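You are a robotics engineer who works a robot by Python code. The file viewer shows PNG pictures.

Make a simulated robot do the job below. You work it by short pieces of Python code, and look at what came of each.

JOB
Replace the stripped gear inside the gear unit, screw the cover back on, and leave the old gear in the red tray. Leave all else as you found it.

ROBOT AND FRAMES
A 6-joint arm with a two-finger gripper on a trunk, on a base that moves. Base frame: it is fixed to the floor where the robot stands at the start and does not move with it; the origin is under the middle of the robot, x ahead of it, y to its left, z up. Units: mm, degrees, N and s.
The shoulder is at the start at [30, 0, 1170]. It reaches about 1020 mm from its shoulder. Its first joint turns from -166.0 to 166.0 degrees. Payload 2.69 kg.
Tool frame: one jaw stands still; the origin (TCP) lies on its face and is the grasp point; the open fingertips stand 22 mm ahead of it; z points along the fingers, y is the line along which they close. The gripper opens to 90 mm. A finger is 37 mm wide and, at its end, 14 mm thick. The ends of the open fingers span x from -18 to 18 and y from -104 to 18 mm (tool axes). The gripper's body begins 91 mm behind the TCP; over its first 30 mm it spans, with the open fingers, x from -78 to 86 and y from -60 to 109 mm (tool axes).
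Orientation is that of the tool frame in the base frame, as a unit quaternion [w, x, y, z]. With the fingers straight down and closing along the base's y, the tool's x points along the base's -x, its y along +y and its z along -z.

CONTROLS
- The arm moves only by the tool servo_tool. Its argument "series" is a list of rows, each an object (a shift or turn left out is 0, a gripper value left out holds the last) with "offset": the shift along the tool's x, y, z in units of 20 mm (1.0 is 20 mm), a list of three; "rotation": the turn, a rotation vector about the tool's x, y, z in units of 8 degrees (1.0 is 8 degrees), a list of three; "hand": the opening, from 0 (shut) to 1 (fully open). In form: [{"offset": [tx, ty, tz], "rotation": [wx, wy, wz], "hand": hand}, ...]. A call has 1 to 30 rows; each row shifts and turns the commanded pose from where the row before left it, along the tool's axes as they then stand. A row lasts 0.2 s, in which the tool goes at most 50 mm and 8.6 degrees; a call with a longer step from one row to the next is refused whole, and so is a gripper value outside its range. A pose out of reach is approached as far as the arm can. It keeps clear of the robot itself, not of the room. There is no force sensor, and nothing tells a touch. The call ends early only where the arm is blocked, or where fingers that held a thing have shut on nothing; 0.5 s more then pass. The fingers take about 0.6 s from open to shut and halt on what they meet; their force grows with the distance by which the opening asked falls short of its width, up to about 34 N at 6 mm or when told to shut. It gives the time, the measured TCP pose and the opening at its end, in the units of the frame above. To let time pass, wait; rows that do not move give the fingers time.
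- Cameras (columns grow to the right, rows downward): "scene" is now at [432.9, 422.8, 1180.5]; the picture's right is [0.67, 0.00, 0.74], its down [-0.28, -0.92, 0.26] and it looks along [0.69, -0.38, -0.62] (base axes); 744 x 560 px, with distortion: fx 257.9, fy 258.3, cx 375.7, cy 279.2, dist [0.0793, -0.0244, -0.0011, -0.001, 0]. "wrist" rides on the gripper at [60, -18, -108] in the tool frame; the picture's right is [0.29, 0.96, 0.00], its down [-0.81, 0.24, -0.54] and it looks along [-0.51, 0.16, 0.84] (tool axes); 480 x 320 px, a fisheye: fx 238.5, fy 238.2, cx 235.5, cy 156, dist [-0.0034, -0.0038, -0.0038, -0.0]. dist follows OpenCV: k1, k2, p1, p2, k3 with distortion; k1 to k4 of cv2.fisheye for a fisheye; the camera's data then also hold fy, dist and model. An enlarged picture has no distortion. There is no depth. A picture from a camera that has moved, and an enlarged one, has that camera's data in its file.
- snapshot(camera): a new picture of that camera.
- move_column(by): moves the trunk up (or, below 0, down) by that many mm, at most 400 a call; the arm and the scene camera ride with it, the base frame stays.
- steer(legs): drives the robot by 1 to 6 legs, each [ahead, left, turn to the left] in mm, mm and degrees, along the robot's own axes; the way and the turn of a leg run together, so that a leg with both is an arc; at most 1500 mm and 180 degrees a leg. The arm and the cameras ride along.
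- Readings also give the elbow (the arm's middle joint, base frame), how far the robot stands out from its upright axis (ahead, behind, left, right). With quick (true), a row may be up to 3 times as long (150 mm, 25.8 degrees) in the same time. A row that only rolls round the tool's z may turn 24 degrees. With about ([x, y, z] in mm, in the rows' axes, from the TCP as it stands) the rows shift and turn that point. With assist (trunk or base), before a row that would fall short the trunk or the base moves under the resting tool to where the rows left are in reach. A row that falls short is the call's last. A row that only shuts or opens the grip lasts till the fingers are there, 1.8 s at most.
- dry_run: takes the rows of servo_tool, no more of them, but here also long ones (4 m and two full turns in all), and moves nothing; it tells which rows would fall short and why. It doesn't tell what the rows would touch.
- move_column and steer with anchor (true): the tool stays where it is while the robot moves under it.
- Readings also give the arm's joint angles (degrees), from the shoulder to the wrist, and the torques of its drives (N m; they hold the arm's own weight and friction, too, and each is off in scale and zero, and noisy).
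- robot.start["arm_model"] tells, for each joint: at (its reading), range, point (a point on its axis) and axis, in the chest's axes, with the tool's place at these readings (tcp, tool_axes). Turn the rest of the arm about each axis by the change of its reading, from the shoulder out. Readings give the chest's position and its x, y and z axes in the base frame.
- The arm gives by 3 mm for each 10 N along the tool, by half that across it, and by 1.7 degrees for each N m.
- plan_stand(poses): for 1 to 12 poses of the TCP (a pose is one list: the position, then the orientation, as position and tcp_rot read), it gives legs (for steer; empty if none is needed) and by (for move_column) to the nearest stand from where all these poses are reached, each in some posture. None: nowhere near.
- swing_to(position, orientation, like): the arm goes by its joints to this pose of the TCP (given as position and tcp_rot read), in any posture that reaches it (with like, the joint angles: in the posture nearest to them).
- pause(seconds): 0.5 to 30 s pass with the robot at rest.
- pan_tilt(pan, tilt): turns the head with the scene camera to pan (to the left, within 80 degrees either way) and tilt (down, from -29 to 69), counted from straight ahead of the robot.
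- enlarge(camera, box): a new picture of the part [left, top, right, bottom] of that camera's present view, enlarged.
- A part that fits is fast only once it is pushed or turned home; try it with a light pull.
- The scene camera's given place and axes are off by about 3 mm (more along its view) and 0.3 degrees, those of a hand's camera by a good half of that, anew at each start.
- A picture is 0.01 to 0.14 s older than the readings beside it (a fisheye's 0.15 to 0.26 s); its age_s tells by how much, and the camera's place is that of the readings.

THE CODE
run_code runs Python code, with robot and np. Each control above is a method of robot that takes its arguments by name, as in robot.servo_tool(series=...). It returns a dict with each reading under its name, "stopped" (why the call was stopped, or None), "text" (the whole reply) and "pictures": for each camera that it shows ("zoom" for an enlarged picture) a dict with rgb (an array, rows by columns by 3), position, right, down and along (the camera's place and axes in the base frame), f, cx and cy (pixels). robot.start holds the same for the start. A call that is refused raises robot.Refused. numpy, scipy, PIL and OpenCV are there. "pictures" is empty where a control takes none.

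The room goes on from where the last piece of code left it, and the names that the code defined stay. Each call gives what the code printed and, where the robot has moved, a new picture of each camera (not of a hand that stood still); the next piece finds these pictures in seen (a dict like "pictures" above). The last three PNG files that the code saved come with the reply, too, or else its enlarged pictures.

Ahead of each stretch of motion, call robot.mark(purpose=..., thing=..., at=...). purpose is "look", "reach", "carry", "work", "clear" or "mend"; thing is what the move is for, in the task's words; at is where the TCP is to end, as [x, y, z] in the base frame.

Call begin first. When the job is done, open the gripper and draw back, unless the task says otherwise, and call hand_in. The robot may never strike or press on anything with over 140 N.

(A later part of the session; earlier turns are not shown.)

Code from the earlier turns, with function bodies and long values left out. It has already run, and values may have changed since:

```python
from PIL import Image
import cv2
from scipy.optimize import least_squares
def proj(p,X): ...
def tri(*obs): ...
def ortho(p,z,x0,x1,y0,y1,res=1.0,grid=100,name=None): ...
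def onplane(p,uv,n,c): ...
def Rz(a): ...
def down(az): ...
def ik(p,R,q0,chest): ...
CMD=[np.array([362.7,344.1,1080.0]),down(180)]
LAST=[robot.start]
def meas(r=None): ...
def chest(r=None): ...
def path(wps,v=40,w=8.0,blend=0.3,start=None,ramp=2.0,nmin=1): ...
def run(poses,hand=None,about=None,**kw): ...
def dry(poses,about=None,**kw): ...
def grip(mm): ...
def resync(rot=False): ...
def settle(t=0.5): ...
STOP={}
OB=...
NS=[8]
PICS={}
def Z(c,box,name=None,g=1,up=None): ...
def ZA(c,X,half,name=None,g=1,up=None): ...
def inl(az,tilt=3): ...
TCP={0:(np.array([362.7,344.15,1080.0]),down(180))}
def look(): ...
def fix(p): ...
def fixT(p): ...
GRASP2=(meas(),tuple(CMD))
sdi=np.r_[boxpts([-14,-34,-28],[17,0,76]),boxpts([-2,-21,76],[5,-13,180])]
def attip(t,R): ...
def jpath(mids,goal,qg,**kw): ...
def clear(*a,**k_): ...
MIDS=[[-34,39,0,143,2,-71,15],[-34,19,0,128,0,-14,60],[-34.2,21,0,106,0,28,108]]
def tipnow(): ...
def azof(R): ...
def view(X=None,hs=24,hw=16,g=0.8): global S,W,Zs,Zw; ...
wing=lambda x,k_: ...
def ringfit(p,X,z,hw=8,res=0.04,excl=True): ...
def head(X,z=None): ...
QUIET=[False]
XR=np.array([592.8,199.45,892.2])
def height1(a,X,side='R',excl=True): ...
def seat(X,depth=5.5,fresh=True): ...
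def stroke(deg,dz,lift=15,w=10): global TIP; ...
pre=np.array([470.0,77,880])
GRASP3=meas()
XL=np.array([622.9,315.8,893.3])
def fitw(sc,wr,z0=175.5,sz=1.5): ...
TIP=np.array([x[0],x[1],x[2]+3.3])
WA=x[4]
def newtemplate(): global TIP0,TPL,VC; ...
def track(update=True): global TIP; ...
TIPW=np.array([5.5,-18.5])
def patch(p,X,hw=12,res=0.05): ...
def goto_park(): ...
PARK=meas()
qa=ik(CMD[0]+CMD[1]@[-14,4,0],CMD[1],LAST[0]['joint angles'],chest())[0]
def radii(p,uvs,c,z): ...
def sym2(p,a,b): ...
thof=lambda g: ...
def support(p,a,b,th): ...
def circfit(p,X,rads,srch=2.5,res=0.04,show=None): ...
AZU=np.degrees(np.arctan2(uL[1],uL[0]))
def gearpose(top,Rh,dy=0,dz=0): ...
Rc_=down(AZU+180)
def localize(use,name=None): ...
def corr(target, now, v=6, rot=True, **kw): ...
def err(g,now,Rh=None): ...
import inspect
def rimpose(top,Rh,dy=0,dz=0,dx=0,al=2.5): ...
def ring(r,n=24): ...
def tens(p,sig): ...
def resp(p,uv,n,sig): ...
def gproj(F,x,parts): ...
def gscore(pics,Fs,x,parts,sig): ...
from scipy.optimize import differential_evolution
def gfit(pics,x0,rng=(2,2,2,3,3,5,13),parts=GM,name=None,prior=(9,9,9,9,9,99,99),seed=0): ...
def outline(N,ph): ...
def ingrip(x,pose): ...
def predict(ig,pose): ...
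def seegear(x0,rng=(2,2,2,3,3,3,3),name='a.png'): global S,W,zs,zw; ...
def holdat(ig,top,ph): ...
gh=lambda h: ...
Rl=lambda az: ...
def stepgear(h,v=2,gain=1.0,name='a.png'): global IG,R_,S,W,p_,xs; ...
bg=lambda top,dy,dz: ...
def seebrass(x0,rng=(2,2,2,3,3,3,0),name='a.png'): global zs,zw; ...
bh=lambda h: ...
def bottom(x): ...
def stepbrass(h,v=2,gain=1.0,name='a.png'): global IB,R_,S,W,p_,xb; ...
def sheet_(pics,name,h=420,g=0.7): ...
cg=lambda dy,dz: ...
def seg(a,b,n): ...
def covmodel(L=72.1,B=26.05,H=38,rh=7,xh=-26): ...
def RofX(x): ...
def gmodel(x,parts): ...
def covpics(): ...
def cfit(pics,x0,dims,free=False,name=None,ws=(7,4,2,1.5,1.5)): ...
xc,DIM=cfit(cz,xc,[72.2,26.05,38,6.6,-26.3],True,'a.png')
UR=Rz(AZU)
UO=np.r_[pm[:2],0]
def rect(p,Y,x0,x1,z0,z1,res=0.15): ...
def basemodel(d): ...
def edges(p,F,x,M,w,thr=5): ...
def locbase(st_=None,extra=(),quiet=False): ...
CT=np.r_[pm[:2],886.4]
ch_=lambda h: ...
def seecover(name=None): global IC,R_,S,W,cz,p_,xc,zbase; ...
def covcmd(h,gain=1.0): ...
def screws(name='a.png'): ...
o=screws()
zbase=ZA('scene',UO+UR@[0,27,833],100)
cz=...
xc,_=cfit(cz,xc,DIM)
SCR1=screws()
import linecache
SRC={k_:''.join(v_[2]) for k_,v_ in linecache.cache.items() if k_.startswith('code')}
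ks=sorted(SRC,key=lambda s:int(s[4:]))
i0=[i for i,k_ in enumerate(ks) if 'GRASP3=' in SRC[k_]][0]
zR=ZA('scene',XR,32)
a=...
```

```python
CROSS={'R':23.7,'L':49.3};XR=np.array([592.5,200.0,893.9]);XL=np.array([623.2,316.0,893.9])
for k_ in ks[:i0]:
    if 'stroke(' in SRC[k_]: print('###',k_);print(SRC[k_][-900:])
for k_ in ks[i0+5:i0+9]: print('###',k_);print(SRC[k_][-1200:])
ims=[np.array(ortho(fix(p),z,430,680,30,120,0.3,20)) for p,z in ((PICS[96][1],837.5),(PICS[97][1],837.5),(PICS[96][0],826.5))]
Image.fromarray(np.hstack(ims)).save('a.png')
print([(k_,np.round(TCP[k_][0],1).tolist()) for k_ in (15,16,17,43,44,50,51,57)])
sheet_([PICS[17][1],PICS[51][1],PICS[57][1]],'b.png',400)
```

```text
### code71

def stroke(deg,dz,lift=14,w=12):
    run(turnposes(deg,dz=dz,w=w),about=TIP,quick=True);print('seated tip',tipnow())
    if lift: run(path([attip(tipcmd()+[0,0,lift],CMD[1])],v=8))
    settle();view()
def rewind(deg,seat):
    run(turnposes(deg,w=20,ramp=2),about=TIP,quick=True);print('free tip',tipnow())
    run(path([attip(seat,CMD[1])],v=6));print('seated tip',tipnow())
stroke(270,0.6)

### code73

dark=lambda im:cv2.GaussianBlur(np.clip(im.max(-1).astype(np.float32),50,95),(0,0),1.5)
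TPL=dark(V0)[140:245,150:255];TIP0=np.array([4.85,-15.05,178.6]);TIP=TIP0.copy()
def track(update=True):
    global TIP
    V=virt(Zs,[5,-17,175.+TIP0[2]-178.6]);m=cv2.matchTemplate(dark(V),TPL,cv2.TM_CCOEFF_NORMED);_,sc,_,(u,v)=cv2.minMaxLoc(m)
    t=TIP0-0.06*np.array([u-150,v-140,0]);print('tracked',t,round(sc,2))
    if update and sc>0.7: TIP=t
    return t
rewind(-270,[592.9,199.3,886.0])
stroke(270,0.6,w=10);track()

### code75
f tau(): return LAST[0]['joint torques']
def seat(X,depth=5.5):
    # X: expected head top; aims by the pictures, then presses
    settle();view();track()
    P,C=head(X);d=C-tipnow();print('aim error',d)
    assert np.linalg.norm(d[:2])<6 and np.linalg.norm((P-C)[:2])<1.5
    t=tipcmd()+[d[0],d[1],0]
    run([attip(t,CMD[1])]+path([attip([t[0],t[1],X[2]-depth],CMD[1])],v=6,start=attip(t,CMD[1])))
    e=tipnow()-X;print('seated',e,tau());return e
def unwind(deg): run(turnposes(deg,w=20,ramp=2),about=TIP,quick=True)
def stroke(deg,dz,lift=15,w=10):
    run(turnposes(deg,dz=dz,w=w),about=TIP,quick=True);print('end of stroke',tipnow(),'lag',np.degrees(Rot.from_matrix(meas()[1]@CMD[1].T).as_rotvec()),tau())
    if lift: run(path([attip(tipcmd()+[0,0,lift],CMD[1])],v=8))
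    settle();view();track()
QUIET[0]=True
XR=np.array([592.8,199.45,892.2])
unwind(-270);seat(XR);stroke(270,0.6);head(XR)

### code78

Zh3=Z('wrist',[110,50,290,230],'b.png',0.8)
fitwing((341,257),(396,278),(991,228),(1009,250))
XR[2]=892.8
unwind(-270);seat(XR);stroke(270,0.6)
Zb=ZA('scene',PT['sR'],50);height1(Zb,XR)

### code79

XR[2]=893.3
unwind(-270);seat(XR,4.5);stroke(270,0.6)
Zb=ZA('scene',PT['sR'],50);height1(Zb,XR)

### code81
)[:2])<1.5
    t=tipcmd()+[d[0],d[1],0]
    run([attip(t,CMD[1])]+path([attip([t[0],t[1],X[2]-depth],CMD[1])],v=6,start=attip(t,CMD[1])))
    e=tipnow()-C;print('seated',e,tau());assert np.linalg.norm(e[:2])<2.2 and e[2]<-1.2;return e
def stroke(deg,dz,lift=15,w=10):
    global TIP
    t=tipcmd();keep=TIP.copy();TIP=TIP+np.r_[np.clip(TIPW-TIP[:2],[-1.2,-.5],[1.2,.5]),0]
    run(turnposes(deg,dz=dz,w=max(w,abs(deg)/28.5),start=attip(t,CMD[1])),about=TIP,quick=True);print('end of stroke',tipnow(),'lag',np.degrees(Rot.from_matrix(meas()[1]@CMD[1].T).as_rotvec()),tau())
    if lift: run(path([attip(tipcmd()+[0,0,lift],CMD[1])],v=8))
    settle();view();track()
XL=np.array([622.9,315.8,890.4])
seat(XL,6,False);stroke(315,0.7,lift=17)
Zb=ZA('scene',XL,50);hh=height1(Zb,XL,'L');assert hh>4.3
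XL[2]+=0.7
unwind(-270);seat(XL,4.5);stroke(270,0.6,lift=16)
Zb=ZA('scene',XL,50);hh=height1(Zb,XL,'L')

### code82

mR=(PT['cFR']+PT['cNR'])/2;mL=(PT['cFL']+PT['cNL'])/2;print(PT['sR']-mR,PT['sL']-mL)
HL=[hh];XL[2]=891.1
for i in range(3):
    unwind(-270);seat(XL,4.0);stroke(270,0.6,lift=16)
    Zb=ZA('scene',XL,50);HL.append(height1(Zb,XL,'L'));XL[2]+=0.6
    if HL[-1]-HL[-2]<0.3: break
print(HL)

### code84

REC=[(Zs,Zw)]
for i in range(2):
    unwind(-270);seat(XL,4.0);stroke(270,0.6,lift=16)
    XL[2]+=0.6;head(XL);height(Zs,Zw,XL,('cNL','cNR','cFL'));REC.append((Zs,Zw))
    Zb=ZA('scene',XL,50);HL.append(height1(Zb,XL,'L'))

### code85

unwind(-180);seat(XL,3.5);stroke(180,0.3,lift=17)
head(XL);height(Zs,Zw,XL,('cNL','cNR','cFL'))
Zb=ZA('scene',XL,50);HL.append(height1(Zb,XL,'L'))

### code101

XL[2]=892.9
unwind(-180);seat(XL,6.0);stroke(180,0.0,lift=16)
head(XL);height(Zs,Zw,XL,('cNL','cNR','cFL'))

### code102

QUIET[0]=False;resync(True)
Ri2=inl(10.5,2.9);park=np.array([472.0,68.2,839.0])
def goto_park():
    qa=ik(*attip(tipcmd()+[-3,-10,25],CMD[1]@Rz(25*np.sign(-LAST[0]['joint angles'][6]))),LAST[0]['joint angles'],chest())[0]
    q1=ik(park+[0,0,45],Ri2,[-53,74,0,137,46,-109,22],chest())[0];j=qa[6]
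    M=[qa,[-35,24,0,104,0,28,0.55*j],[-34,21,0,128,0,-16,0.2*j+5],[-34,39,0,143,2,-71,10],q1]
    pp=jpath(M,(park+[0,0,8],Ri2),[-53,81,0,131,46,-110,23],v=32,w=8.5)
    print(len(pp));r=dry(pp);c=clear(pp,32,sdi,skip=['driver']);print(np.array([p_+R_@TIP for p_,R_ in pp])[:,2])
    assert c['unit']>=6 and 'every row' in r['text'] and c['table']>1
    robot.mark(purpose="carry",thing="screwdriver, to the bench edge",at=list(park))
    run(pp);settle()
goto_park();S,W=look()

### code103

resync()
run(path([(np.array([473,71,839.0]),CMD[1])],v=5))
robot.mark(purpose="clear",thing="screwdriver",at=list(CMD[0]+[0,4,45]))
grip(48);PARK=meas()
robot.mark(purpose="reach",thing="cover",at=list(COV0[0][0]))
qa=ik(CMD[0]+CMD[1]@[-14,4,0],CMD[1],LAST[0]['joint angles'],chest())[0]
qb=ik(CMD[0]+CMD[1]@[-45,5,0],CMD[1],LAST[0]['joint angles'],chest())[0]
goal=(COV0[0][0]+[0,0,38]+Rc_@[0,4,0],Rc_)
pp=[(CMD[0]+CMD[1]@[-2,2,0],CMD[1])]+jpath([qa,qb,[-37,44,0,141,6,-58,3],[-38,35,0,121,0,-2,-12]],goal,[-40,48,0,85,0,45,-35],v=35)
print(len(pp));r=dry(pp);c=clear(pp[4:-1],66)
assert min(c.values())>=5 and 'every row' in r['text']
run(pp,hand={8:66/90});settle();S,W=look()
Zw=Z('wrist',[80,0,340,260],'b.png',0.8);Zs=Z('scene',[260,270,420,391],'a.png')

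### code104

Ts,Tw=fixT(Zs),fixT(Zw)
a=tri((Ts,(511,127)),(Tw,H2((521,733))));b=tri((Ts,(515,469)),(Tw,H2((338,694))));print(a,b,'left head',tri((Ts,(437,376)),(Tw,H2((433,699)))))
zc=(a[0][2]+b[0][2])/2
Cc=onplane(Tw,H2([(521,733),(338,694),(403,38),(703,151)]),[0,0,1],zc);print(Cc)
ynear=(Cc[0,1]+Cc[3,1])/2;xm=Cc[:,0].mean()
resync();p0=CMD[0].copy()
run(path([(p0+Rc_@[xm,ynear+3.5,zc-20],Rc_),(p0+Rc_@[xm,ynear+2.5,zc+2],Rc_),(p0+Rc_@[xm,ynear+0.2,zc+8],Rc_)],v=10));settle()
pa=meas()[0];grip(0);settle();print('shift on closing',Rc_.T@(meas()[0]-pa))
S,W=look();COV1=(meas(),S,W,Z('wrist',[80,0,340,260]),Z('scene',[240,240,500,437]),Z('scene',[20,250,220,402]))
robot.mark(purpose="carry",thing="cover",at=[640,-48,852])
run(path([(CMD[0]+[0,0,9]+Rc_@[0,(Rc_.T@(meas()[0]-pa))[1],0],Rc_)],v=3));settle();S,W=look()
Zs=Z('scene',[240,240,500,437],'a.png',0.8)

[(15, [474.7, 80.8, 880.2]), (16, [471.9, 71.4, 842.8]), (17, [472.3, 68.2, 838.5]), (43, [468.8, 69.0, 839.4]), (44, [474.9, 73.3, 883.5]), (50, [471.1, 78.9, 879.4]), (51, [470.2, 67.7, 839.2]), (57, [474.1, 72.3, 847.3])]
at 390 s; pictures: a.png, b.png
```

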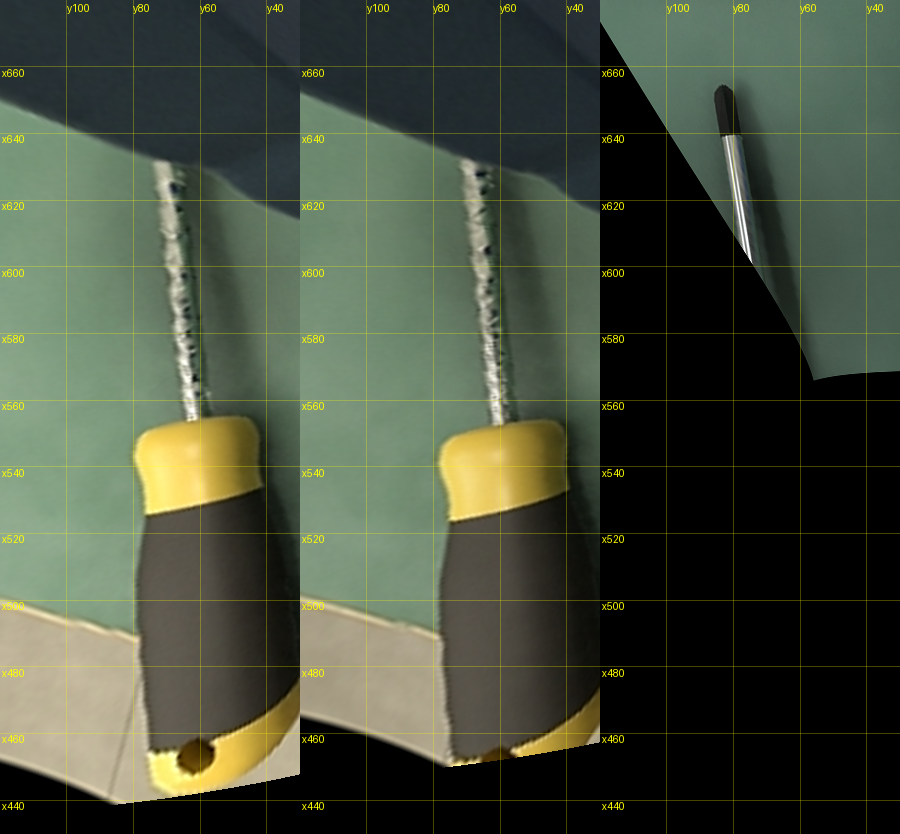

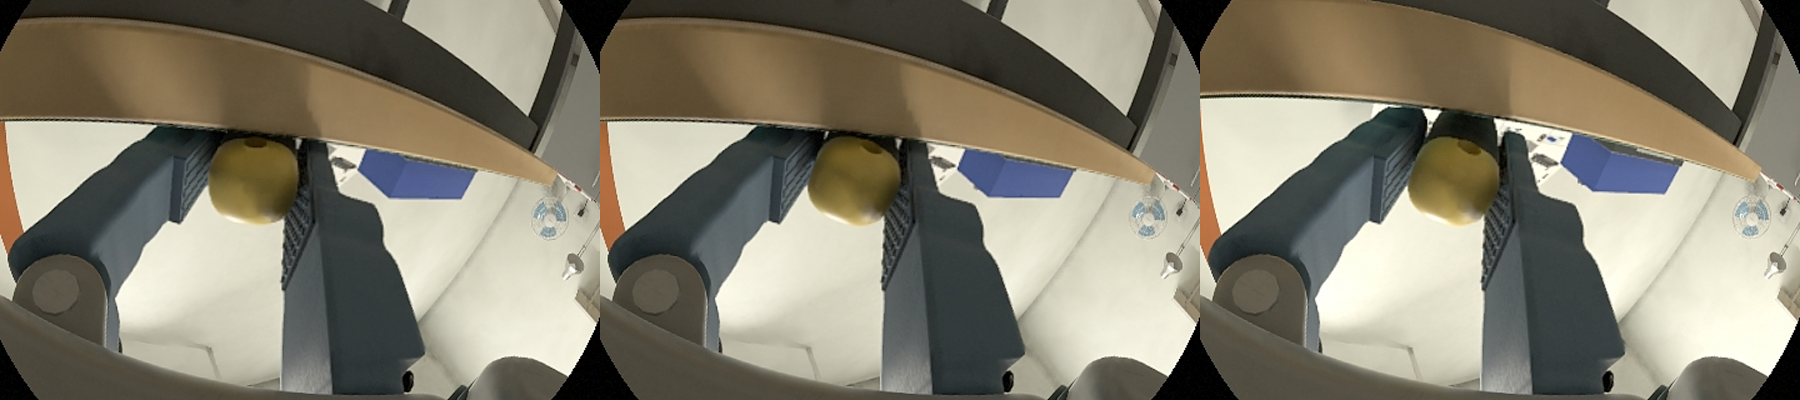

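```python
OB.pop('cover');resync(True)
Ri=inl(10.5,3.1);pre=np.array([472.0,77,880])
qa=ik(CMD[0]+[-18,-22,8],Rc_@Rz(4),LAST[0]['joint angles'],chest())[0]
pp=jpath([qa,[-38,35,0,121,0,-2,-12],[-37,44,0,141,6,-58,3]],(pre,Ri),[-54,75,0,135,48,-109,22],v=35)
print(len(pp));r=dry(pp);c=clear(pp[1:],62);print(np.array([p_ for p_,R_ in pp])[:6])
assert min(c.values())>=3 and 'every row' in r['text']
robot.mark(purpose="reach",thing="screwdriver",at=[472,69,839])
run(pp,hand={4:50/90});settle();S,W=look()
Zw=Z('wrist',[80,0,340,260],'b.png',0.7);Zs=Z('scene',[120,195,320,347],'a.png')
Image.fromarray(np.vstack([np.hstack([PICS[k_][0]['rgb'][150:470,:400],PICS[k_][1]['rgb']]) for k_ in (50,NS[0])])).resize((1760,1280),Image.BICUBIC).save('c.png')
```

```text
16
every row is in reach
clear {'tall': (83, 14), 'short': (316, 11), 'mid': (465, 13), 'unit': (18, 0), 'sheet': (172, 0), 'driver': (6, 14), 'holder': (139, 0), 'shaft': (46, 11), 'rail1': (182, 13), 'rail2': (249, 12), 'table': (39.2, 14)}
[[569.57 255.38 925.77]
 [551.54 230.99 930.89]
 [542.9  210.36 936.97]
 [540.9  197.48 941.76]
 [539.23 186.86 943.42]
 [533.56 175.76 937.66]]
t 394.0 stopped None pos [471.5  77.  882.8] dpos [-0.51  0.02  2.78] drot [0.04 0.08 0.14] gap 49.5
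  q [-54.3, 74.8, 0.0, 136.1, 47.1, -108.8, 22.2] tau [0.38, -20.72, -1.08, 0.87, 0.73, -1.51, -0.37] chest [68.2, -165.4, 1170.5]
t 394.5 stopped None pos [472.   78.  881.7] dpos [-0.01  1.02  1.68] drot [-0.04 -0.01  0.05] gap 49.5
  q [-54.5, 74.8, 0.0, 136.0, 47.3, -108.7, 22.2] tau [2.76, -20.22, -0.38, 1.37, 0.54, -1.65, -0.38] chest [68.1, -165.3, 1170.5]
stop 104
at 394 s; pictures: scene, wrist, b.png, a.png, c.png
```

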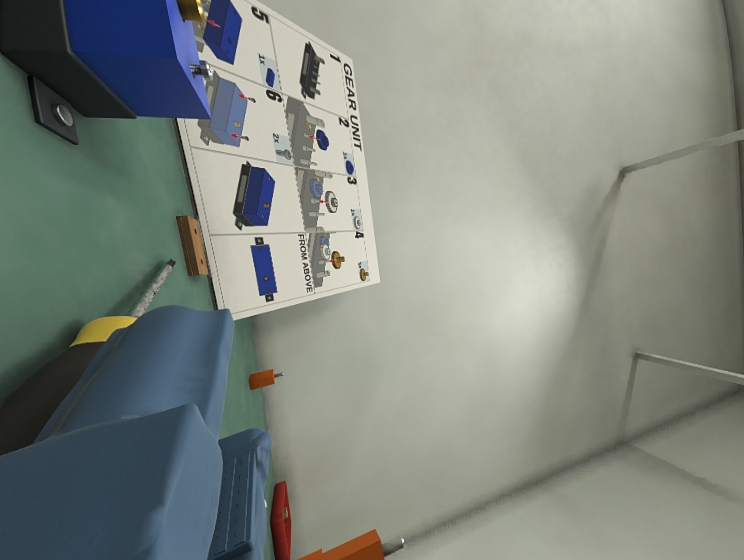

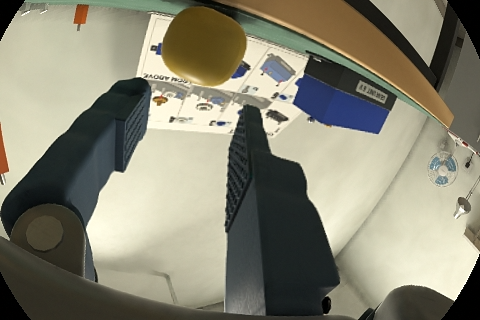

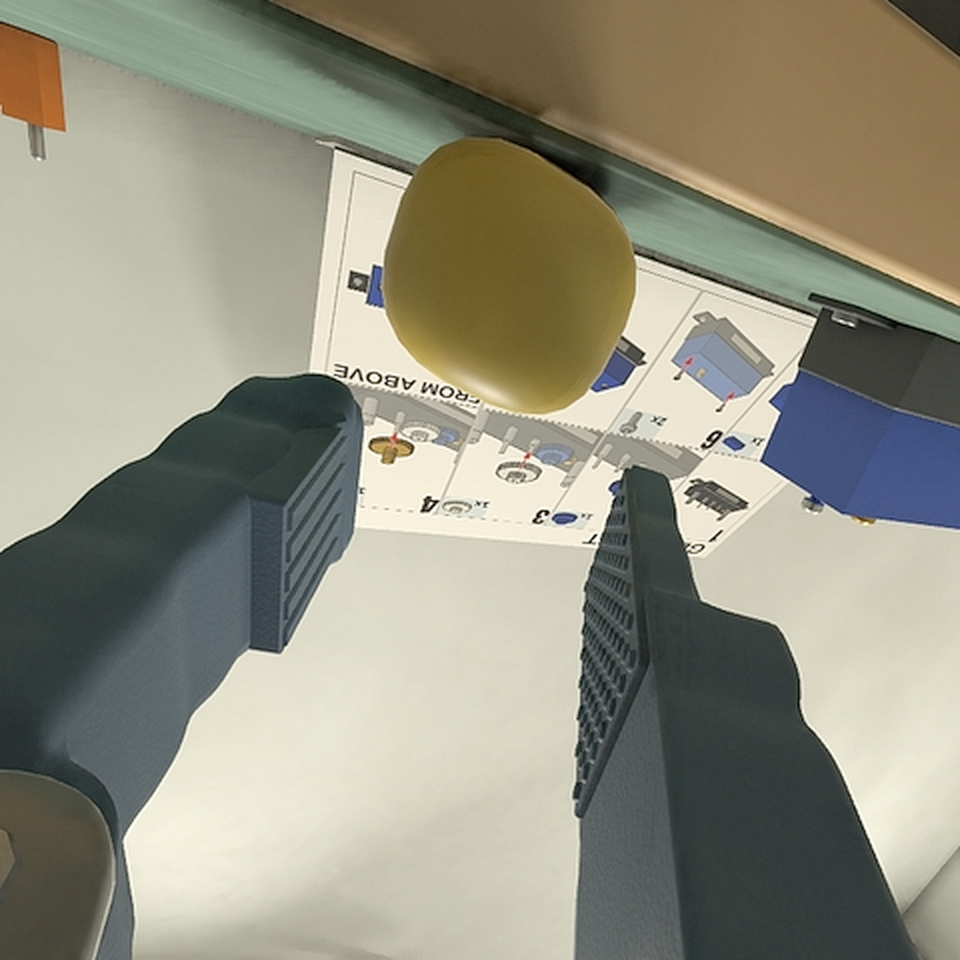

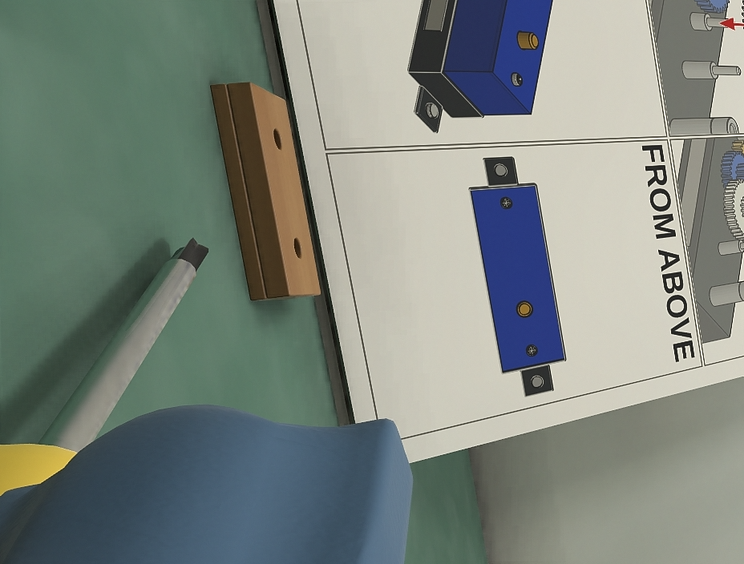

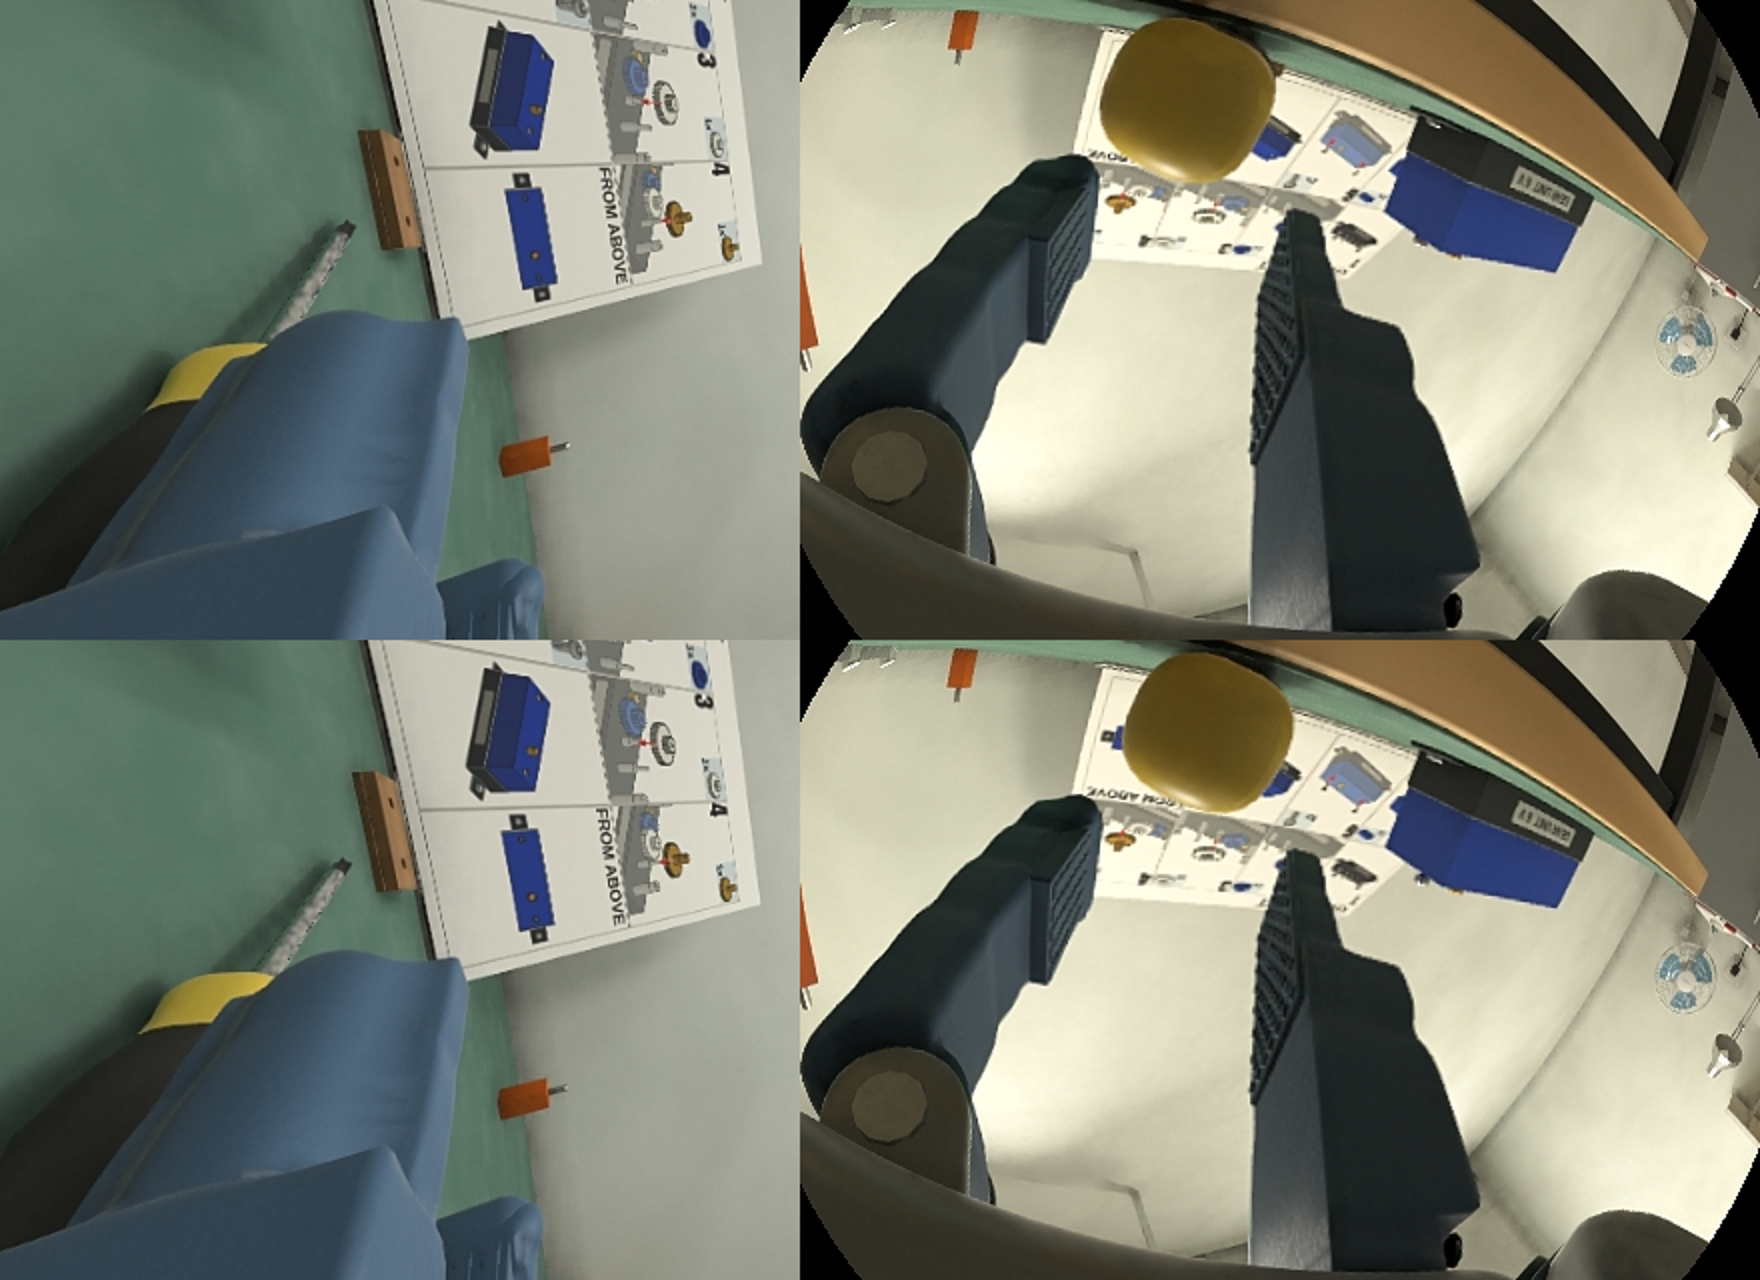

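```python
def butt(st_):
    p=PICS[st_][1];a=p['rgb'].astype(float);m=((a[...,0]>a[...,2]*1.9)&(a[...,1]>a[...,0]*0.8)&(a[...,0]>55)).astype(np.uint8);m[:,:150]=0;m[:,255:]=0
    m=cv2.morphologyEx(m,cv2.MORPH_OPEN,np.ones((5,5)));c=max(cv2.findContours(m,0,1)[0],key=len);h=cv2.convexHull(c)[:,0]
    Q=onplane(fixT(p),h,[0,0,1],-12);return (Q.max(0)+Q.min(0))/2,Q.max(0)-Q.min(0)
for k_,uv in ((50,(174.5,263)),(104,(172,261))): print(k_,butt(k_),onplane(fixT(PICS[k_][0]),uv,[0,0,1],177))
for k_ in (17,51,52,56): print(k_,butt(k_))
```

```text
50 (array([ 39.63, -30.53, -12.  ]), array([24.04, 33.46,  0.  ])) [ 44.06 -28.16 177.  ]
104 (array([ 42.73, -26.73, -12.  ]), array([24.27, 32.39,  0.  ])) [ 45.12 -26.15 177.  ]
17 (array([ -6.76, -20.17, -12.  ]), array([18.96, 24.43,  0.  ]))
51 (array([ -8.87, -20.  , -12.  ]), array([16.02, 23.5 ,  0.  ]))
52 (array([  1.33, -16.17, -12.  ]), array([37.65, 33.84,  0.  ]))
56 (array([  1.01, -16.42, -12.  ]), array([37.94, 33.19,  0.  ]))
at 394 s; pictures: none, as the robot has not moved
```

```python
resync(True);Ri=inl(10.7,3.0);p0=CMD[0].copy();R0=CMD[1]
run(path([(p0+R0@[21,-5,-1.5],Ri),(p0+R0@[42.7,-8.6,-1.5],Ri)],v=12))
grip(0);settle();S,W=look();GRASP4=meas()
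Zw=Z('wrist',[110,50,290,230],'b.png',0.6);print(butt(NS[0]))
```

```text
t 396.2 stopped None pos [469.   69.5 840. ] dpos [-0.84  0.68  0.85] drot [ 0.01  0.26 -0.07] gap 49.5
  q [-53.8, 81.8, 0.0, 131.2, 47.2, -110.5, 23.7] tau [1.48, -20.98, -1.09, 1.85, 0.55, -1.39, -0.38] chest [68.1, -165.3, 1170.5]
t 396.9 stopped None pos [469.1  69.  839.9] dpos [-0.74  0.18  0.75] drot [-0.04 -0.16 -0.48] gap 32.4
  q [-54.0, 82.0, 0.0, 130.9, 47.8, -110.7, 23.8] tau [1.23, -20.03, -0.55, 1.03, 0.13, -1.38, -0.25] chest [68.0, -165.6, 1170.5]
t 397.4 stopped None pos [468.   69.3 838.5] dpos [-1.84  0.48 -0.65] drot [ 0.05 -0.23 -0.39] gap 32.4
  q [-54.0, 82.0, 0.0, 131.0, 47.7, -110.7, 23.9] tau [0.81, -20.67, -0.57, 1.13, 0.0, -1.26, -0.34] chest [68.0, -165.6, 1170.5]
stop 105
(array([ -7.1 , -19.69, -12.  ]), array([13.3 , 23.96,  0.  ]))
at 397 s; pictures: scene, wrist, b.png
```

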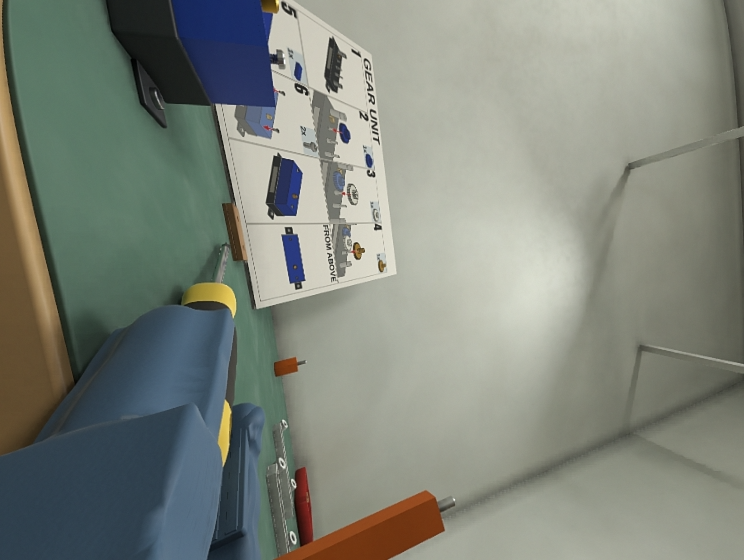

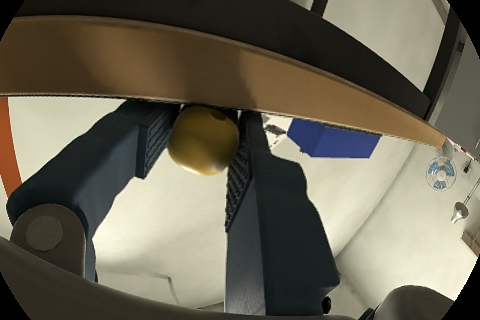

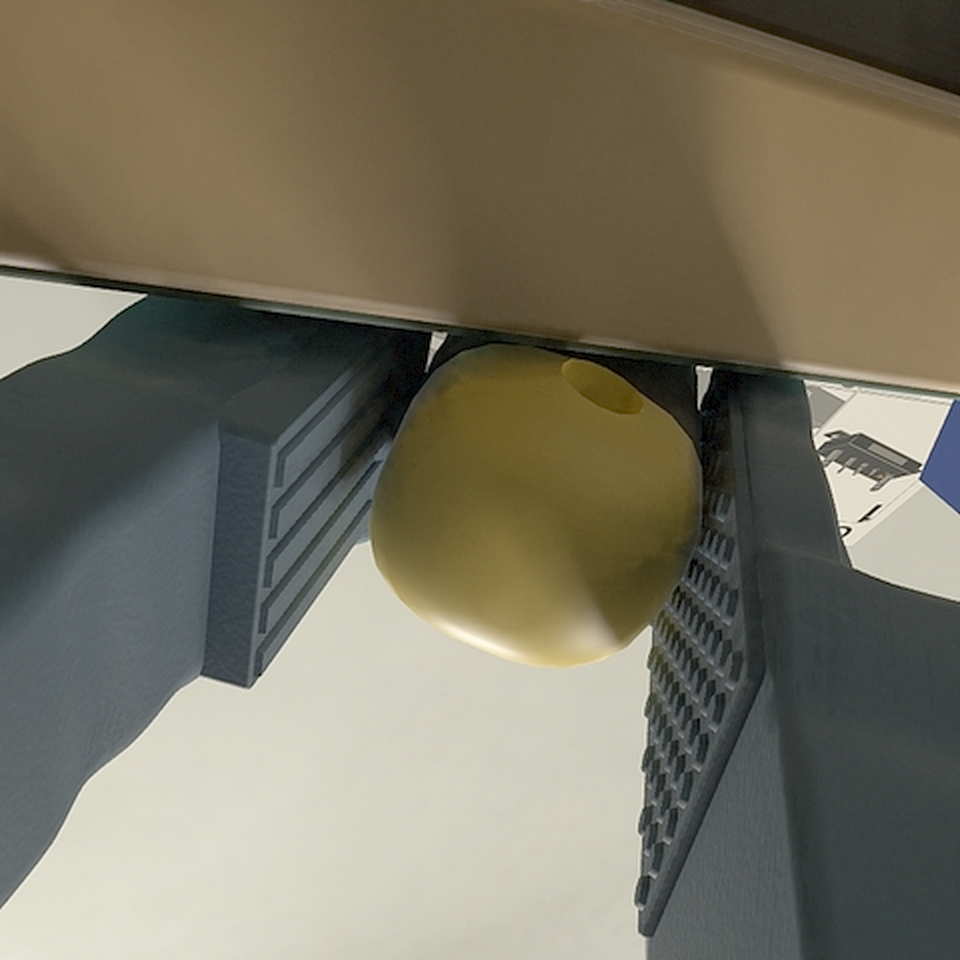

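```python
TIP=np.array([5,-18.5,180.]);resync(True)
q1=ik(CMD[0]+[0,0,40],Ri,LAST[0]['joint angles'],chest())[0]
goal=attip(XR+[0,0,14],down(305))
pp=jpath([q1,[-35,39,0,143,2,-71,3],[-35,20,0,127,0,-14,-25],[-35,24,0,101,0,33,-58]],goal,[-35,42,0,72,0,66,-89],v=32)
print(len(pp));r=dry(pp);c=clear(pp,32,sdi,skip=['driver','shaft']);print(np.array([p_+R_@TIP for p_,R_ in pp])[:,2])
assert c['unit']>=8 and c['sheet']>30 and 'every row' in r['text']
robot.mark(purpose="carry",thing="screwdriver, to the right cover screw",at=[float(x) for x in attip(XR,down(305))[0]])
run(pp);settle();view();print(butt(NS[0]))
Z('wrist',[110,50,290,230],'b.png',0.7)
```

```text
23
every row is in reach
clear {'tall': (88, 0), 'short': (285, 0), 'mid': (478, 0), 'unit': (10, 22), 'sheet': (101, 0), 'holder': (47, 0), 'rail1': (200, 0), 'rail2': (250, 0), 'table': (8.3, 0)}
[836.72 864.08 891.02 906.38 913.77 920.21 926.72 932.14 944.59 959.44 969.15 967.03 955.21 951.15 953.2  957.35 960.17 958.77 950.06 937.83 924.51 912.8
 907.9 ]
t 402.6 stopped None pos [ 578.2  192.5 1086.2] dpos [ 3.71 -1.   -1.7 ] drot [0.11 0.2  0.08] gap 32.4
  q [-36.5, 33.4, 0.0, 87.6, 0.2, 58.8, -88.5] tau [0.78, -25.08, -0.78, -10.85, 0.09, -0.02, -0.3] chest [69.1, -166.4, 1170.3]
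t 403.1 stopped None pos [ 577.7  192.5 1086.4] dpos [ 3.21 -1.   -1.5 ] drot [0.06 0.36 0.08] gap 32.4
  q [-36.5, 33.4, 0.0, 87.6, 0.2, 59.0, -88.5] tau [1.43, -24.85, -0.59, -11.95, 0.18, 0.08, -0.33] chest [69.1, -166.4, 1170.2]
stop 106
tip read [594.59 199.22 906.3 ] cmd [592.51 200.01 907.9 ] az 305.1
(array([  3.71, -16.62, -12.  ]), array([36.13, 32.95,  0.  ]))
at 403 s; pictures: scene, wrist, a.png, b.png
```

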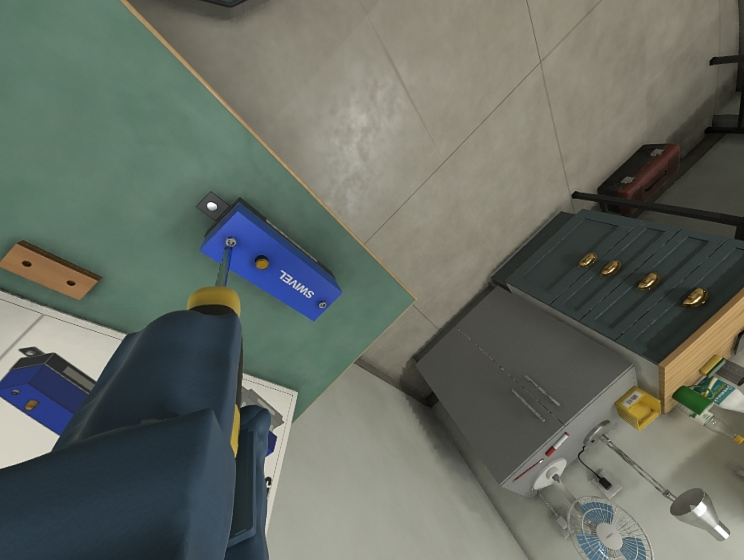

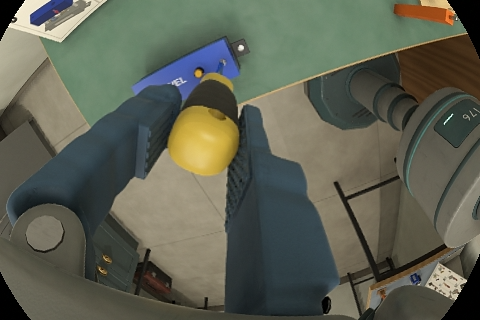

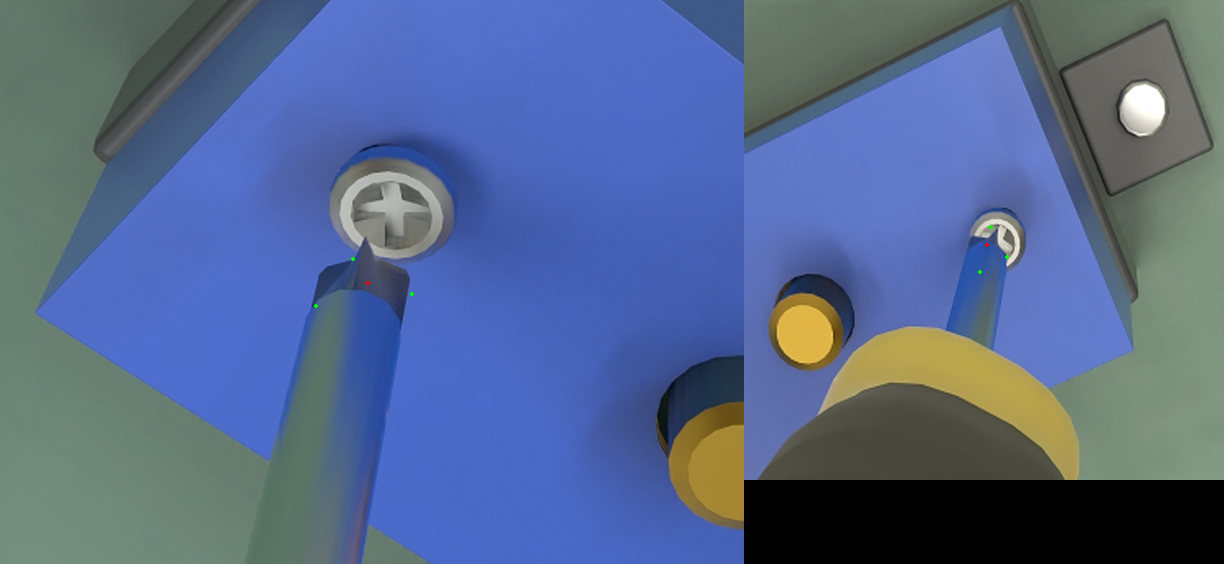

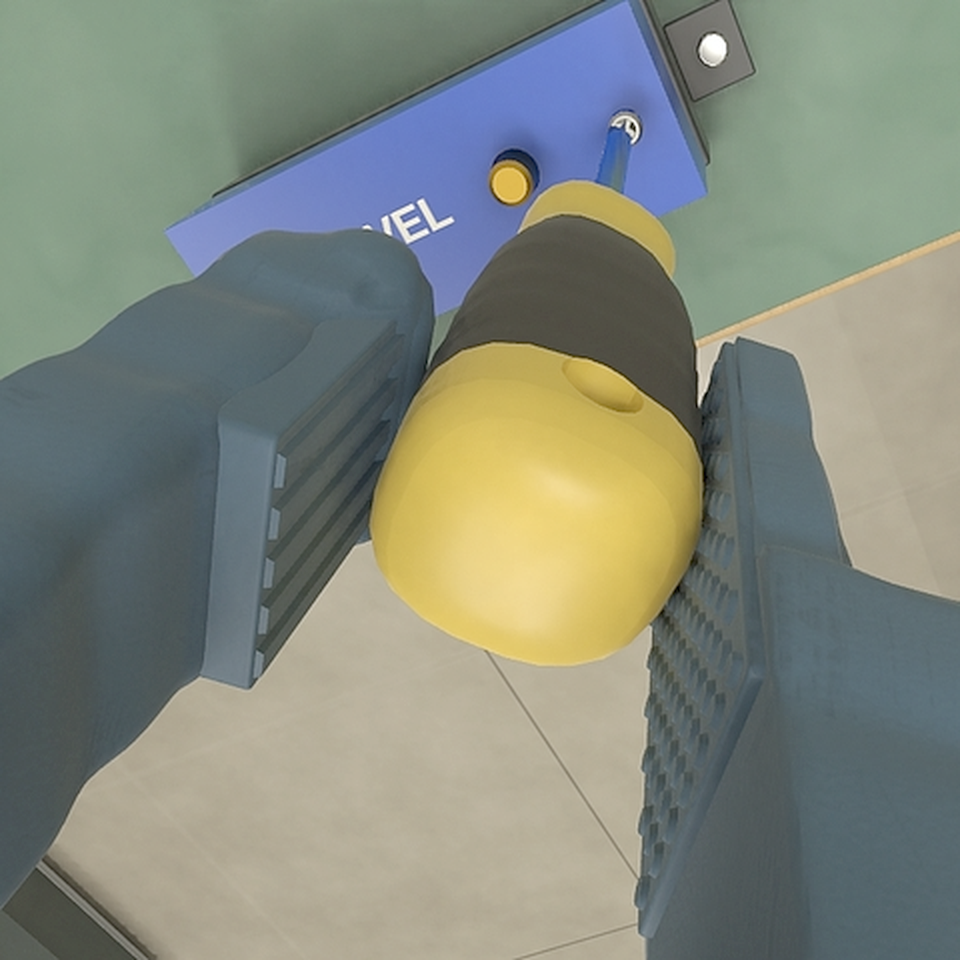

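```python
x=fitw({0:(320,272),1:(366,237),2:(409,275)},{0:(997,227),3:(971,238)},z0=176.5)
TIP=np.array([x[0],x[1],x[2]+3.3]);WA=x[4];newtemplate();head(XR);print(tipnow())
ims=[]
for p,hw in ((Zs,70),(Zw,40)):
    T=fixT(p);u,v=proj(T,TIP-[0,0,3.3]);k=640/(2*hw);im=cv2.resize(cv2.getRectSubPix(p['rgb'],(2*hw,2*hw),(float(u),float(v))),(640,640),interpolation=cv2.INTER_CUBIC);im=(255*(im/255)**.75).astype(np.uint8)
    for k_ in range(4):
        a=(proj(T,wing(x,k_))-[u,v])*k+319.5;cv2.circle(im,(int(a[0]),int(a[1])),3,(255,0,0),-1)
    ims.append(im)
Image.fromarray(np.hstack(ims)).save('a.png')
```

```text
[  4.99 -17.85 180.27   3.01  10.45] [ 1.7   0.83 -1.83  0.07  1.58  0.62  2.44  0.04  1.7  -1.65  2.51]
head [592.59 199.47 894.91] [0.14 0.14] scene only [592.9 199.4 893.9] 3806 2539
[594.03 198.85 902.73]
at 403 s; pictures: b.png, a.png
```

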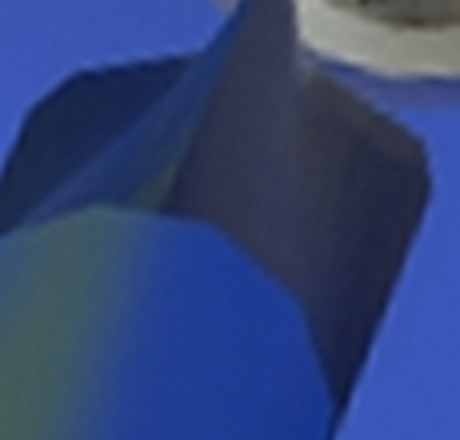

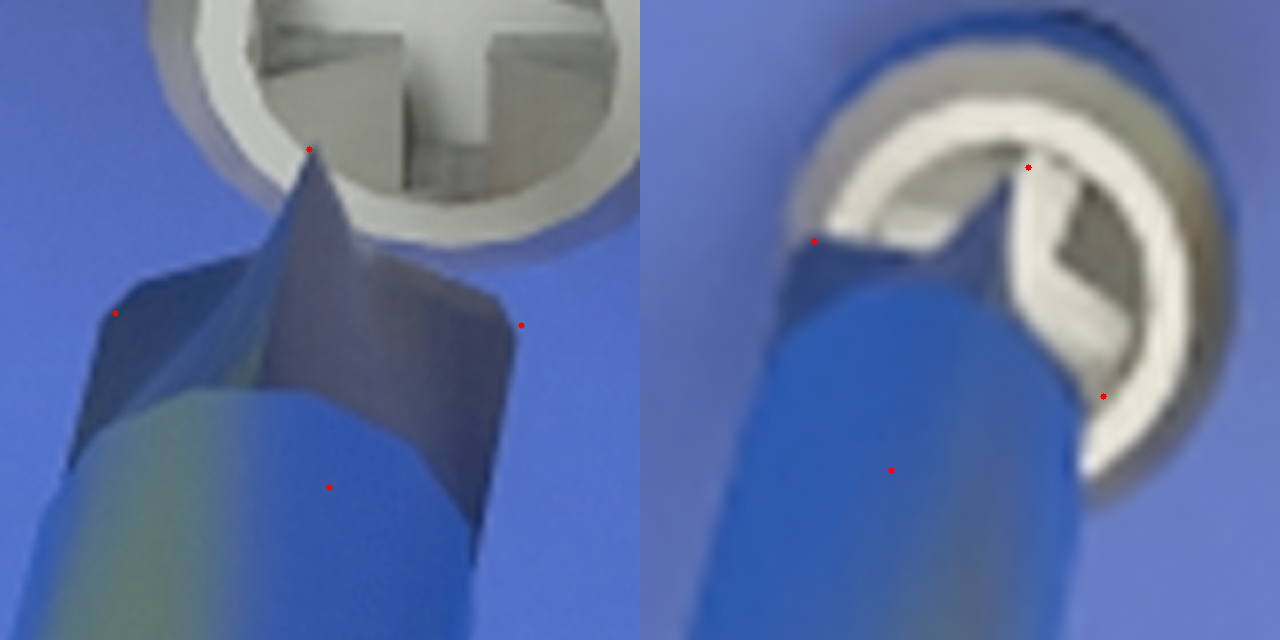

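```python
x=fitw({0:(320,272),1:(365,237),2:(409,275)},{0:(997.5,227),3:(971.5,236.5)},z0=181,sz=1.5)
TIP=np.array([x[0],x[1],x[2]+3.3]);WA=x[4];newtemplate();print(TIP,tipnow(),'wing az',(azof(meas()[1])-WA)%90,CROSS)
def loccover(name=None,quiet=False):
    # fix the hand's pose by the seated cover's top edges
    st_=NS[0];STOP.pop(st_,None);pics=[ZA('scene',CT,62),ZA('wrist',CT,62)]
    M=covmodel(*DIM);top=M['P'][:,2]==0;top[-40:]=False;p2,d2=ring(4.5,24)
    M=dict(P=np.r_[M['P'][top],np.c_[p2+[-26,0],np.full(24,11.25)]],D=np.r_[M['D'][top],np.c_[d2,np.zeros(24)]])
    Fs=[fix(p) for p in pics];STOP[st_]=np.r_[differential_evolution(lambda v:-gscore(pics,Fs,XC0-np.r_[v,0,0,0],M,1.2),[(-5,5)]*3,popsize=12,maxiter=40,seed=0,polish=False).x,0,0,0];P,_=gmodel(XC0,M)
    for w in (2.5,1.5):
        ob=[edges(p,fix(p),XC0,M,w,3) for p in pics]
        def f(x):
            STOP[st_]=x;return np.r_[np.concatenate([((proj(fix(p),P[ok])-u)*n).sum(1) for p,(ok,u,n) in zip(pics,ob) if ok.sum()>1])/0.5,x/[3,3,3,.15,.15,.3]]
        s_=least_squares(f,STOP[st_],loss='cauchy');STOP[st_]=s_.x
    if not quiet: print('cover fix',s_.x,[int(o[0].sum()) for o in ob],round(float(np.median(np.abs(s_.fun))*.5),2))
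    return pics
XC0=np.r_[CT,0,0,AZU]
def headz(X,other=None):
    loccover(quiet=True);a,b=ringfit(Zs,X,X[2]),ringfit(Zw,X,X[2]);P,e=tri((fix(Zs),a[1]),(fix(Zw),b[1]));print('head above cover',round(P[2]-CT[2],2),P[:2],e,round(a[2]),round(b[2]));STOP.pop(NS[0]);return P[2]-CT[2]
loccover();headz(XR);Image.fromarray(patch(Zs,head(XR)[1],6,0.025)[::-1]).save('b.png')
```

```text
[  5.05 -17.9  180.49   3.01  10.6 ] [ 1.41  0.5  -1.15 -0.03  0.97  0.47  1.8  -0.65  1.13 -0.95 -0.34]
[  5.05 -17.9  183.79] [594.1  198.83 902.51] wing az 24.477640465246168 {'R': 23.7, 'L': 49.3}
cover fix [-1.37 -1.01  0.24  0.6  -0.29 -0.02] [193, 131] 0.25
head above cover 8.94 [592.2  200.45] [0.12 0.12] 3801 2455
head [592.59 199.47 894.91] [0.14 0.14] scene only [592.9 199.4 893.9] 3803 2446
at 403 s; pictures: b.png
```

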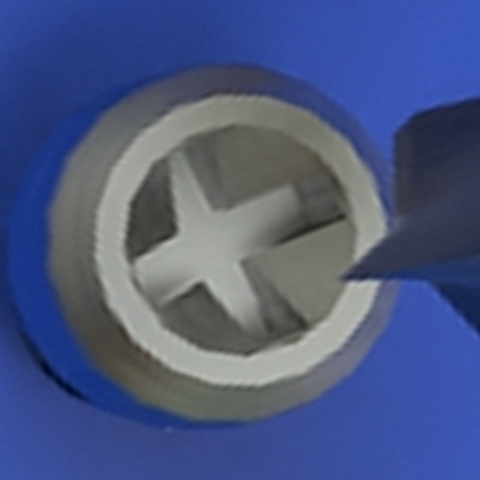

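```python
QUIET[0]=True;resync();TIPW=TIP[:2].copy();XR[2]=894.3
robot.mark(purpose="work",thing="right cover screw: screw in",at=[float(x) for x in attip(XR-[0,0,6],down(65))[0]])
Zb=ZA('scene',XR,50);HR=[height1(Zb,XR,'R')]
seat(XR,5.5,False);stroke(-240,-0.5,lift=16)
def after(X,side,H):
    global Zb
    P,C=head(X);Zb=ZA('scene',X,50);H.append(height1(Zb,X,side));print('wing az',round((azof(meas()[1])-WA)%90,1),'q',LAST[0]['joint angles'],'gap',LAST[0]['finger_gap'])
    im=patch(Zs,C,6,0.025)[::-1].copy();a=np.radians(azof(meas()[1])-WA)
    for k_ in range(4): cv2.circle(im,(int(240+130*np.cos(a+k_*np.pi/2)),int(240-130*np.sin(a+k_*np.pi/2))),3,(255,0,0),-1)
    PATS.append(im);Image.fromarray(np.hstack(PATS[-4:])).save('b.png')
PATS=[];after(XR,'R',HR);headz(XR)
```

```text
head height 7.22 sideways 0.13 shift [-0.05 -0.15  0.05] width 51.74
head [592.58 199.46 894.87] [0.14 0.14] scene only [592.74 199.36 894.3 ] 3812 2439
aim error [-1.36  0.53 -8.21]
seated [-0.8  -0.31 -3.07] [1.49, -21.53, -0.11, -11.07, 0.2, -0.42, -0.41]
end of stroke [593.88 199.65 890.74] lag [0.17 0.38 0.09] [1.12, -25.82, -0.82, -10.54, 0.38, -0.06, -0.43]
stop 107
tip read [592.85 199.71 906.74] cmd [593.9  199.15 904.3 ] az 65.3
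tracked [  4.45 -17.72 183.79] 0.91
head [592.69 199.38 892.54] [0.06 0.06] scene only [593.14 198.92 894.3 ] 4842 3365
head height 7.58 sideways -0.05 shift [ 0.29 -0.69  0.05] width 51.89
wing az 54.7 q [-34.3, 36.1, 0.0, 82.3, 0.4, 61.6, 149.2] gap 32.4
head above cover 6.9 [592.37 199.78] [0.05 0.05] 4867 3370
at 412 s; pictures: scene, wrist, a.png, b.png
```

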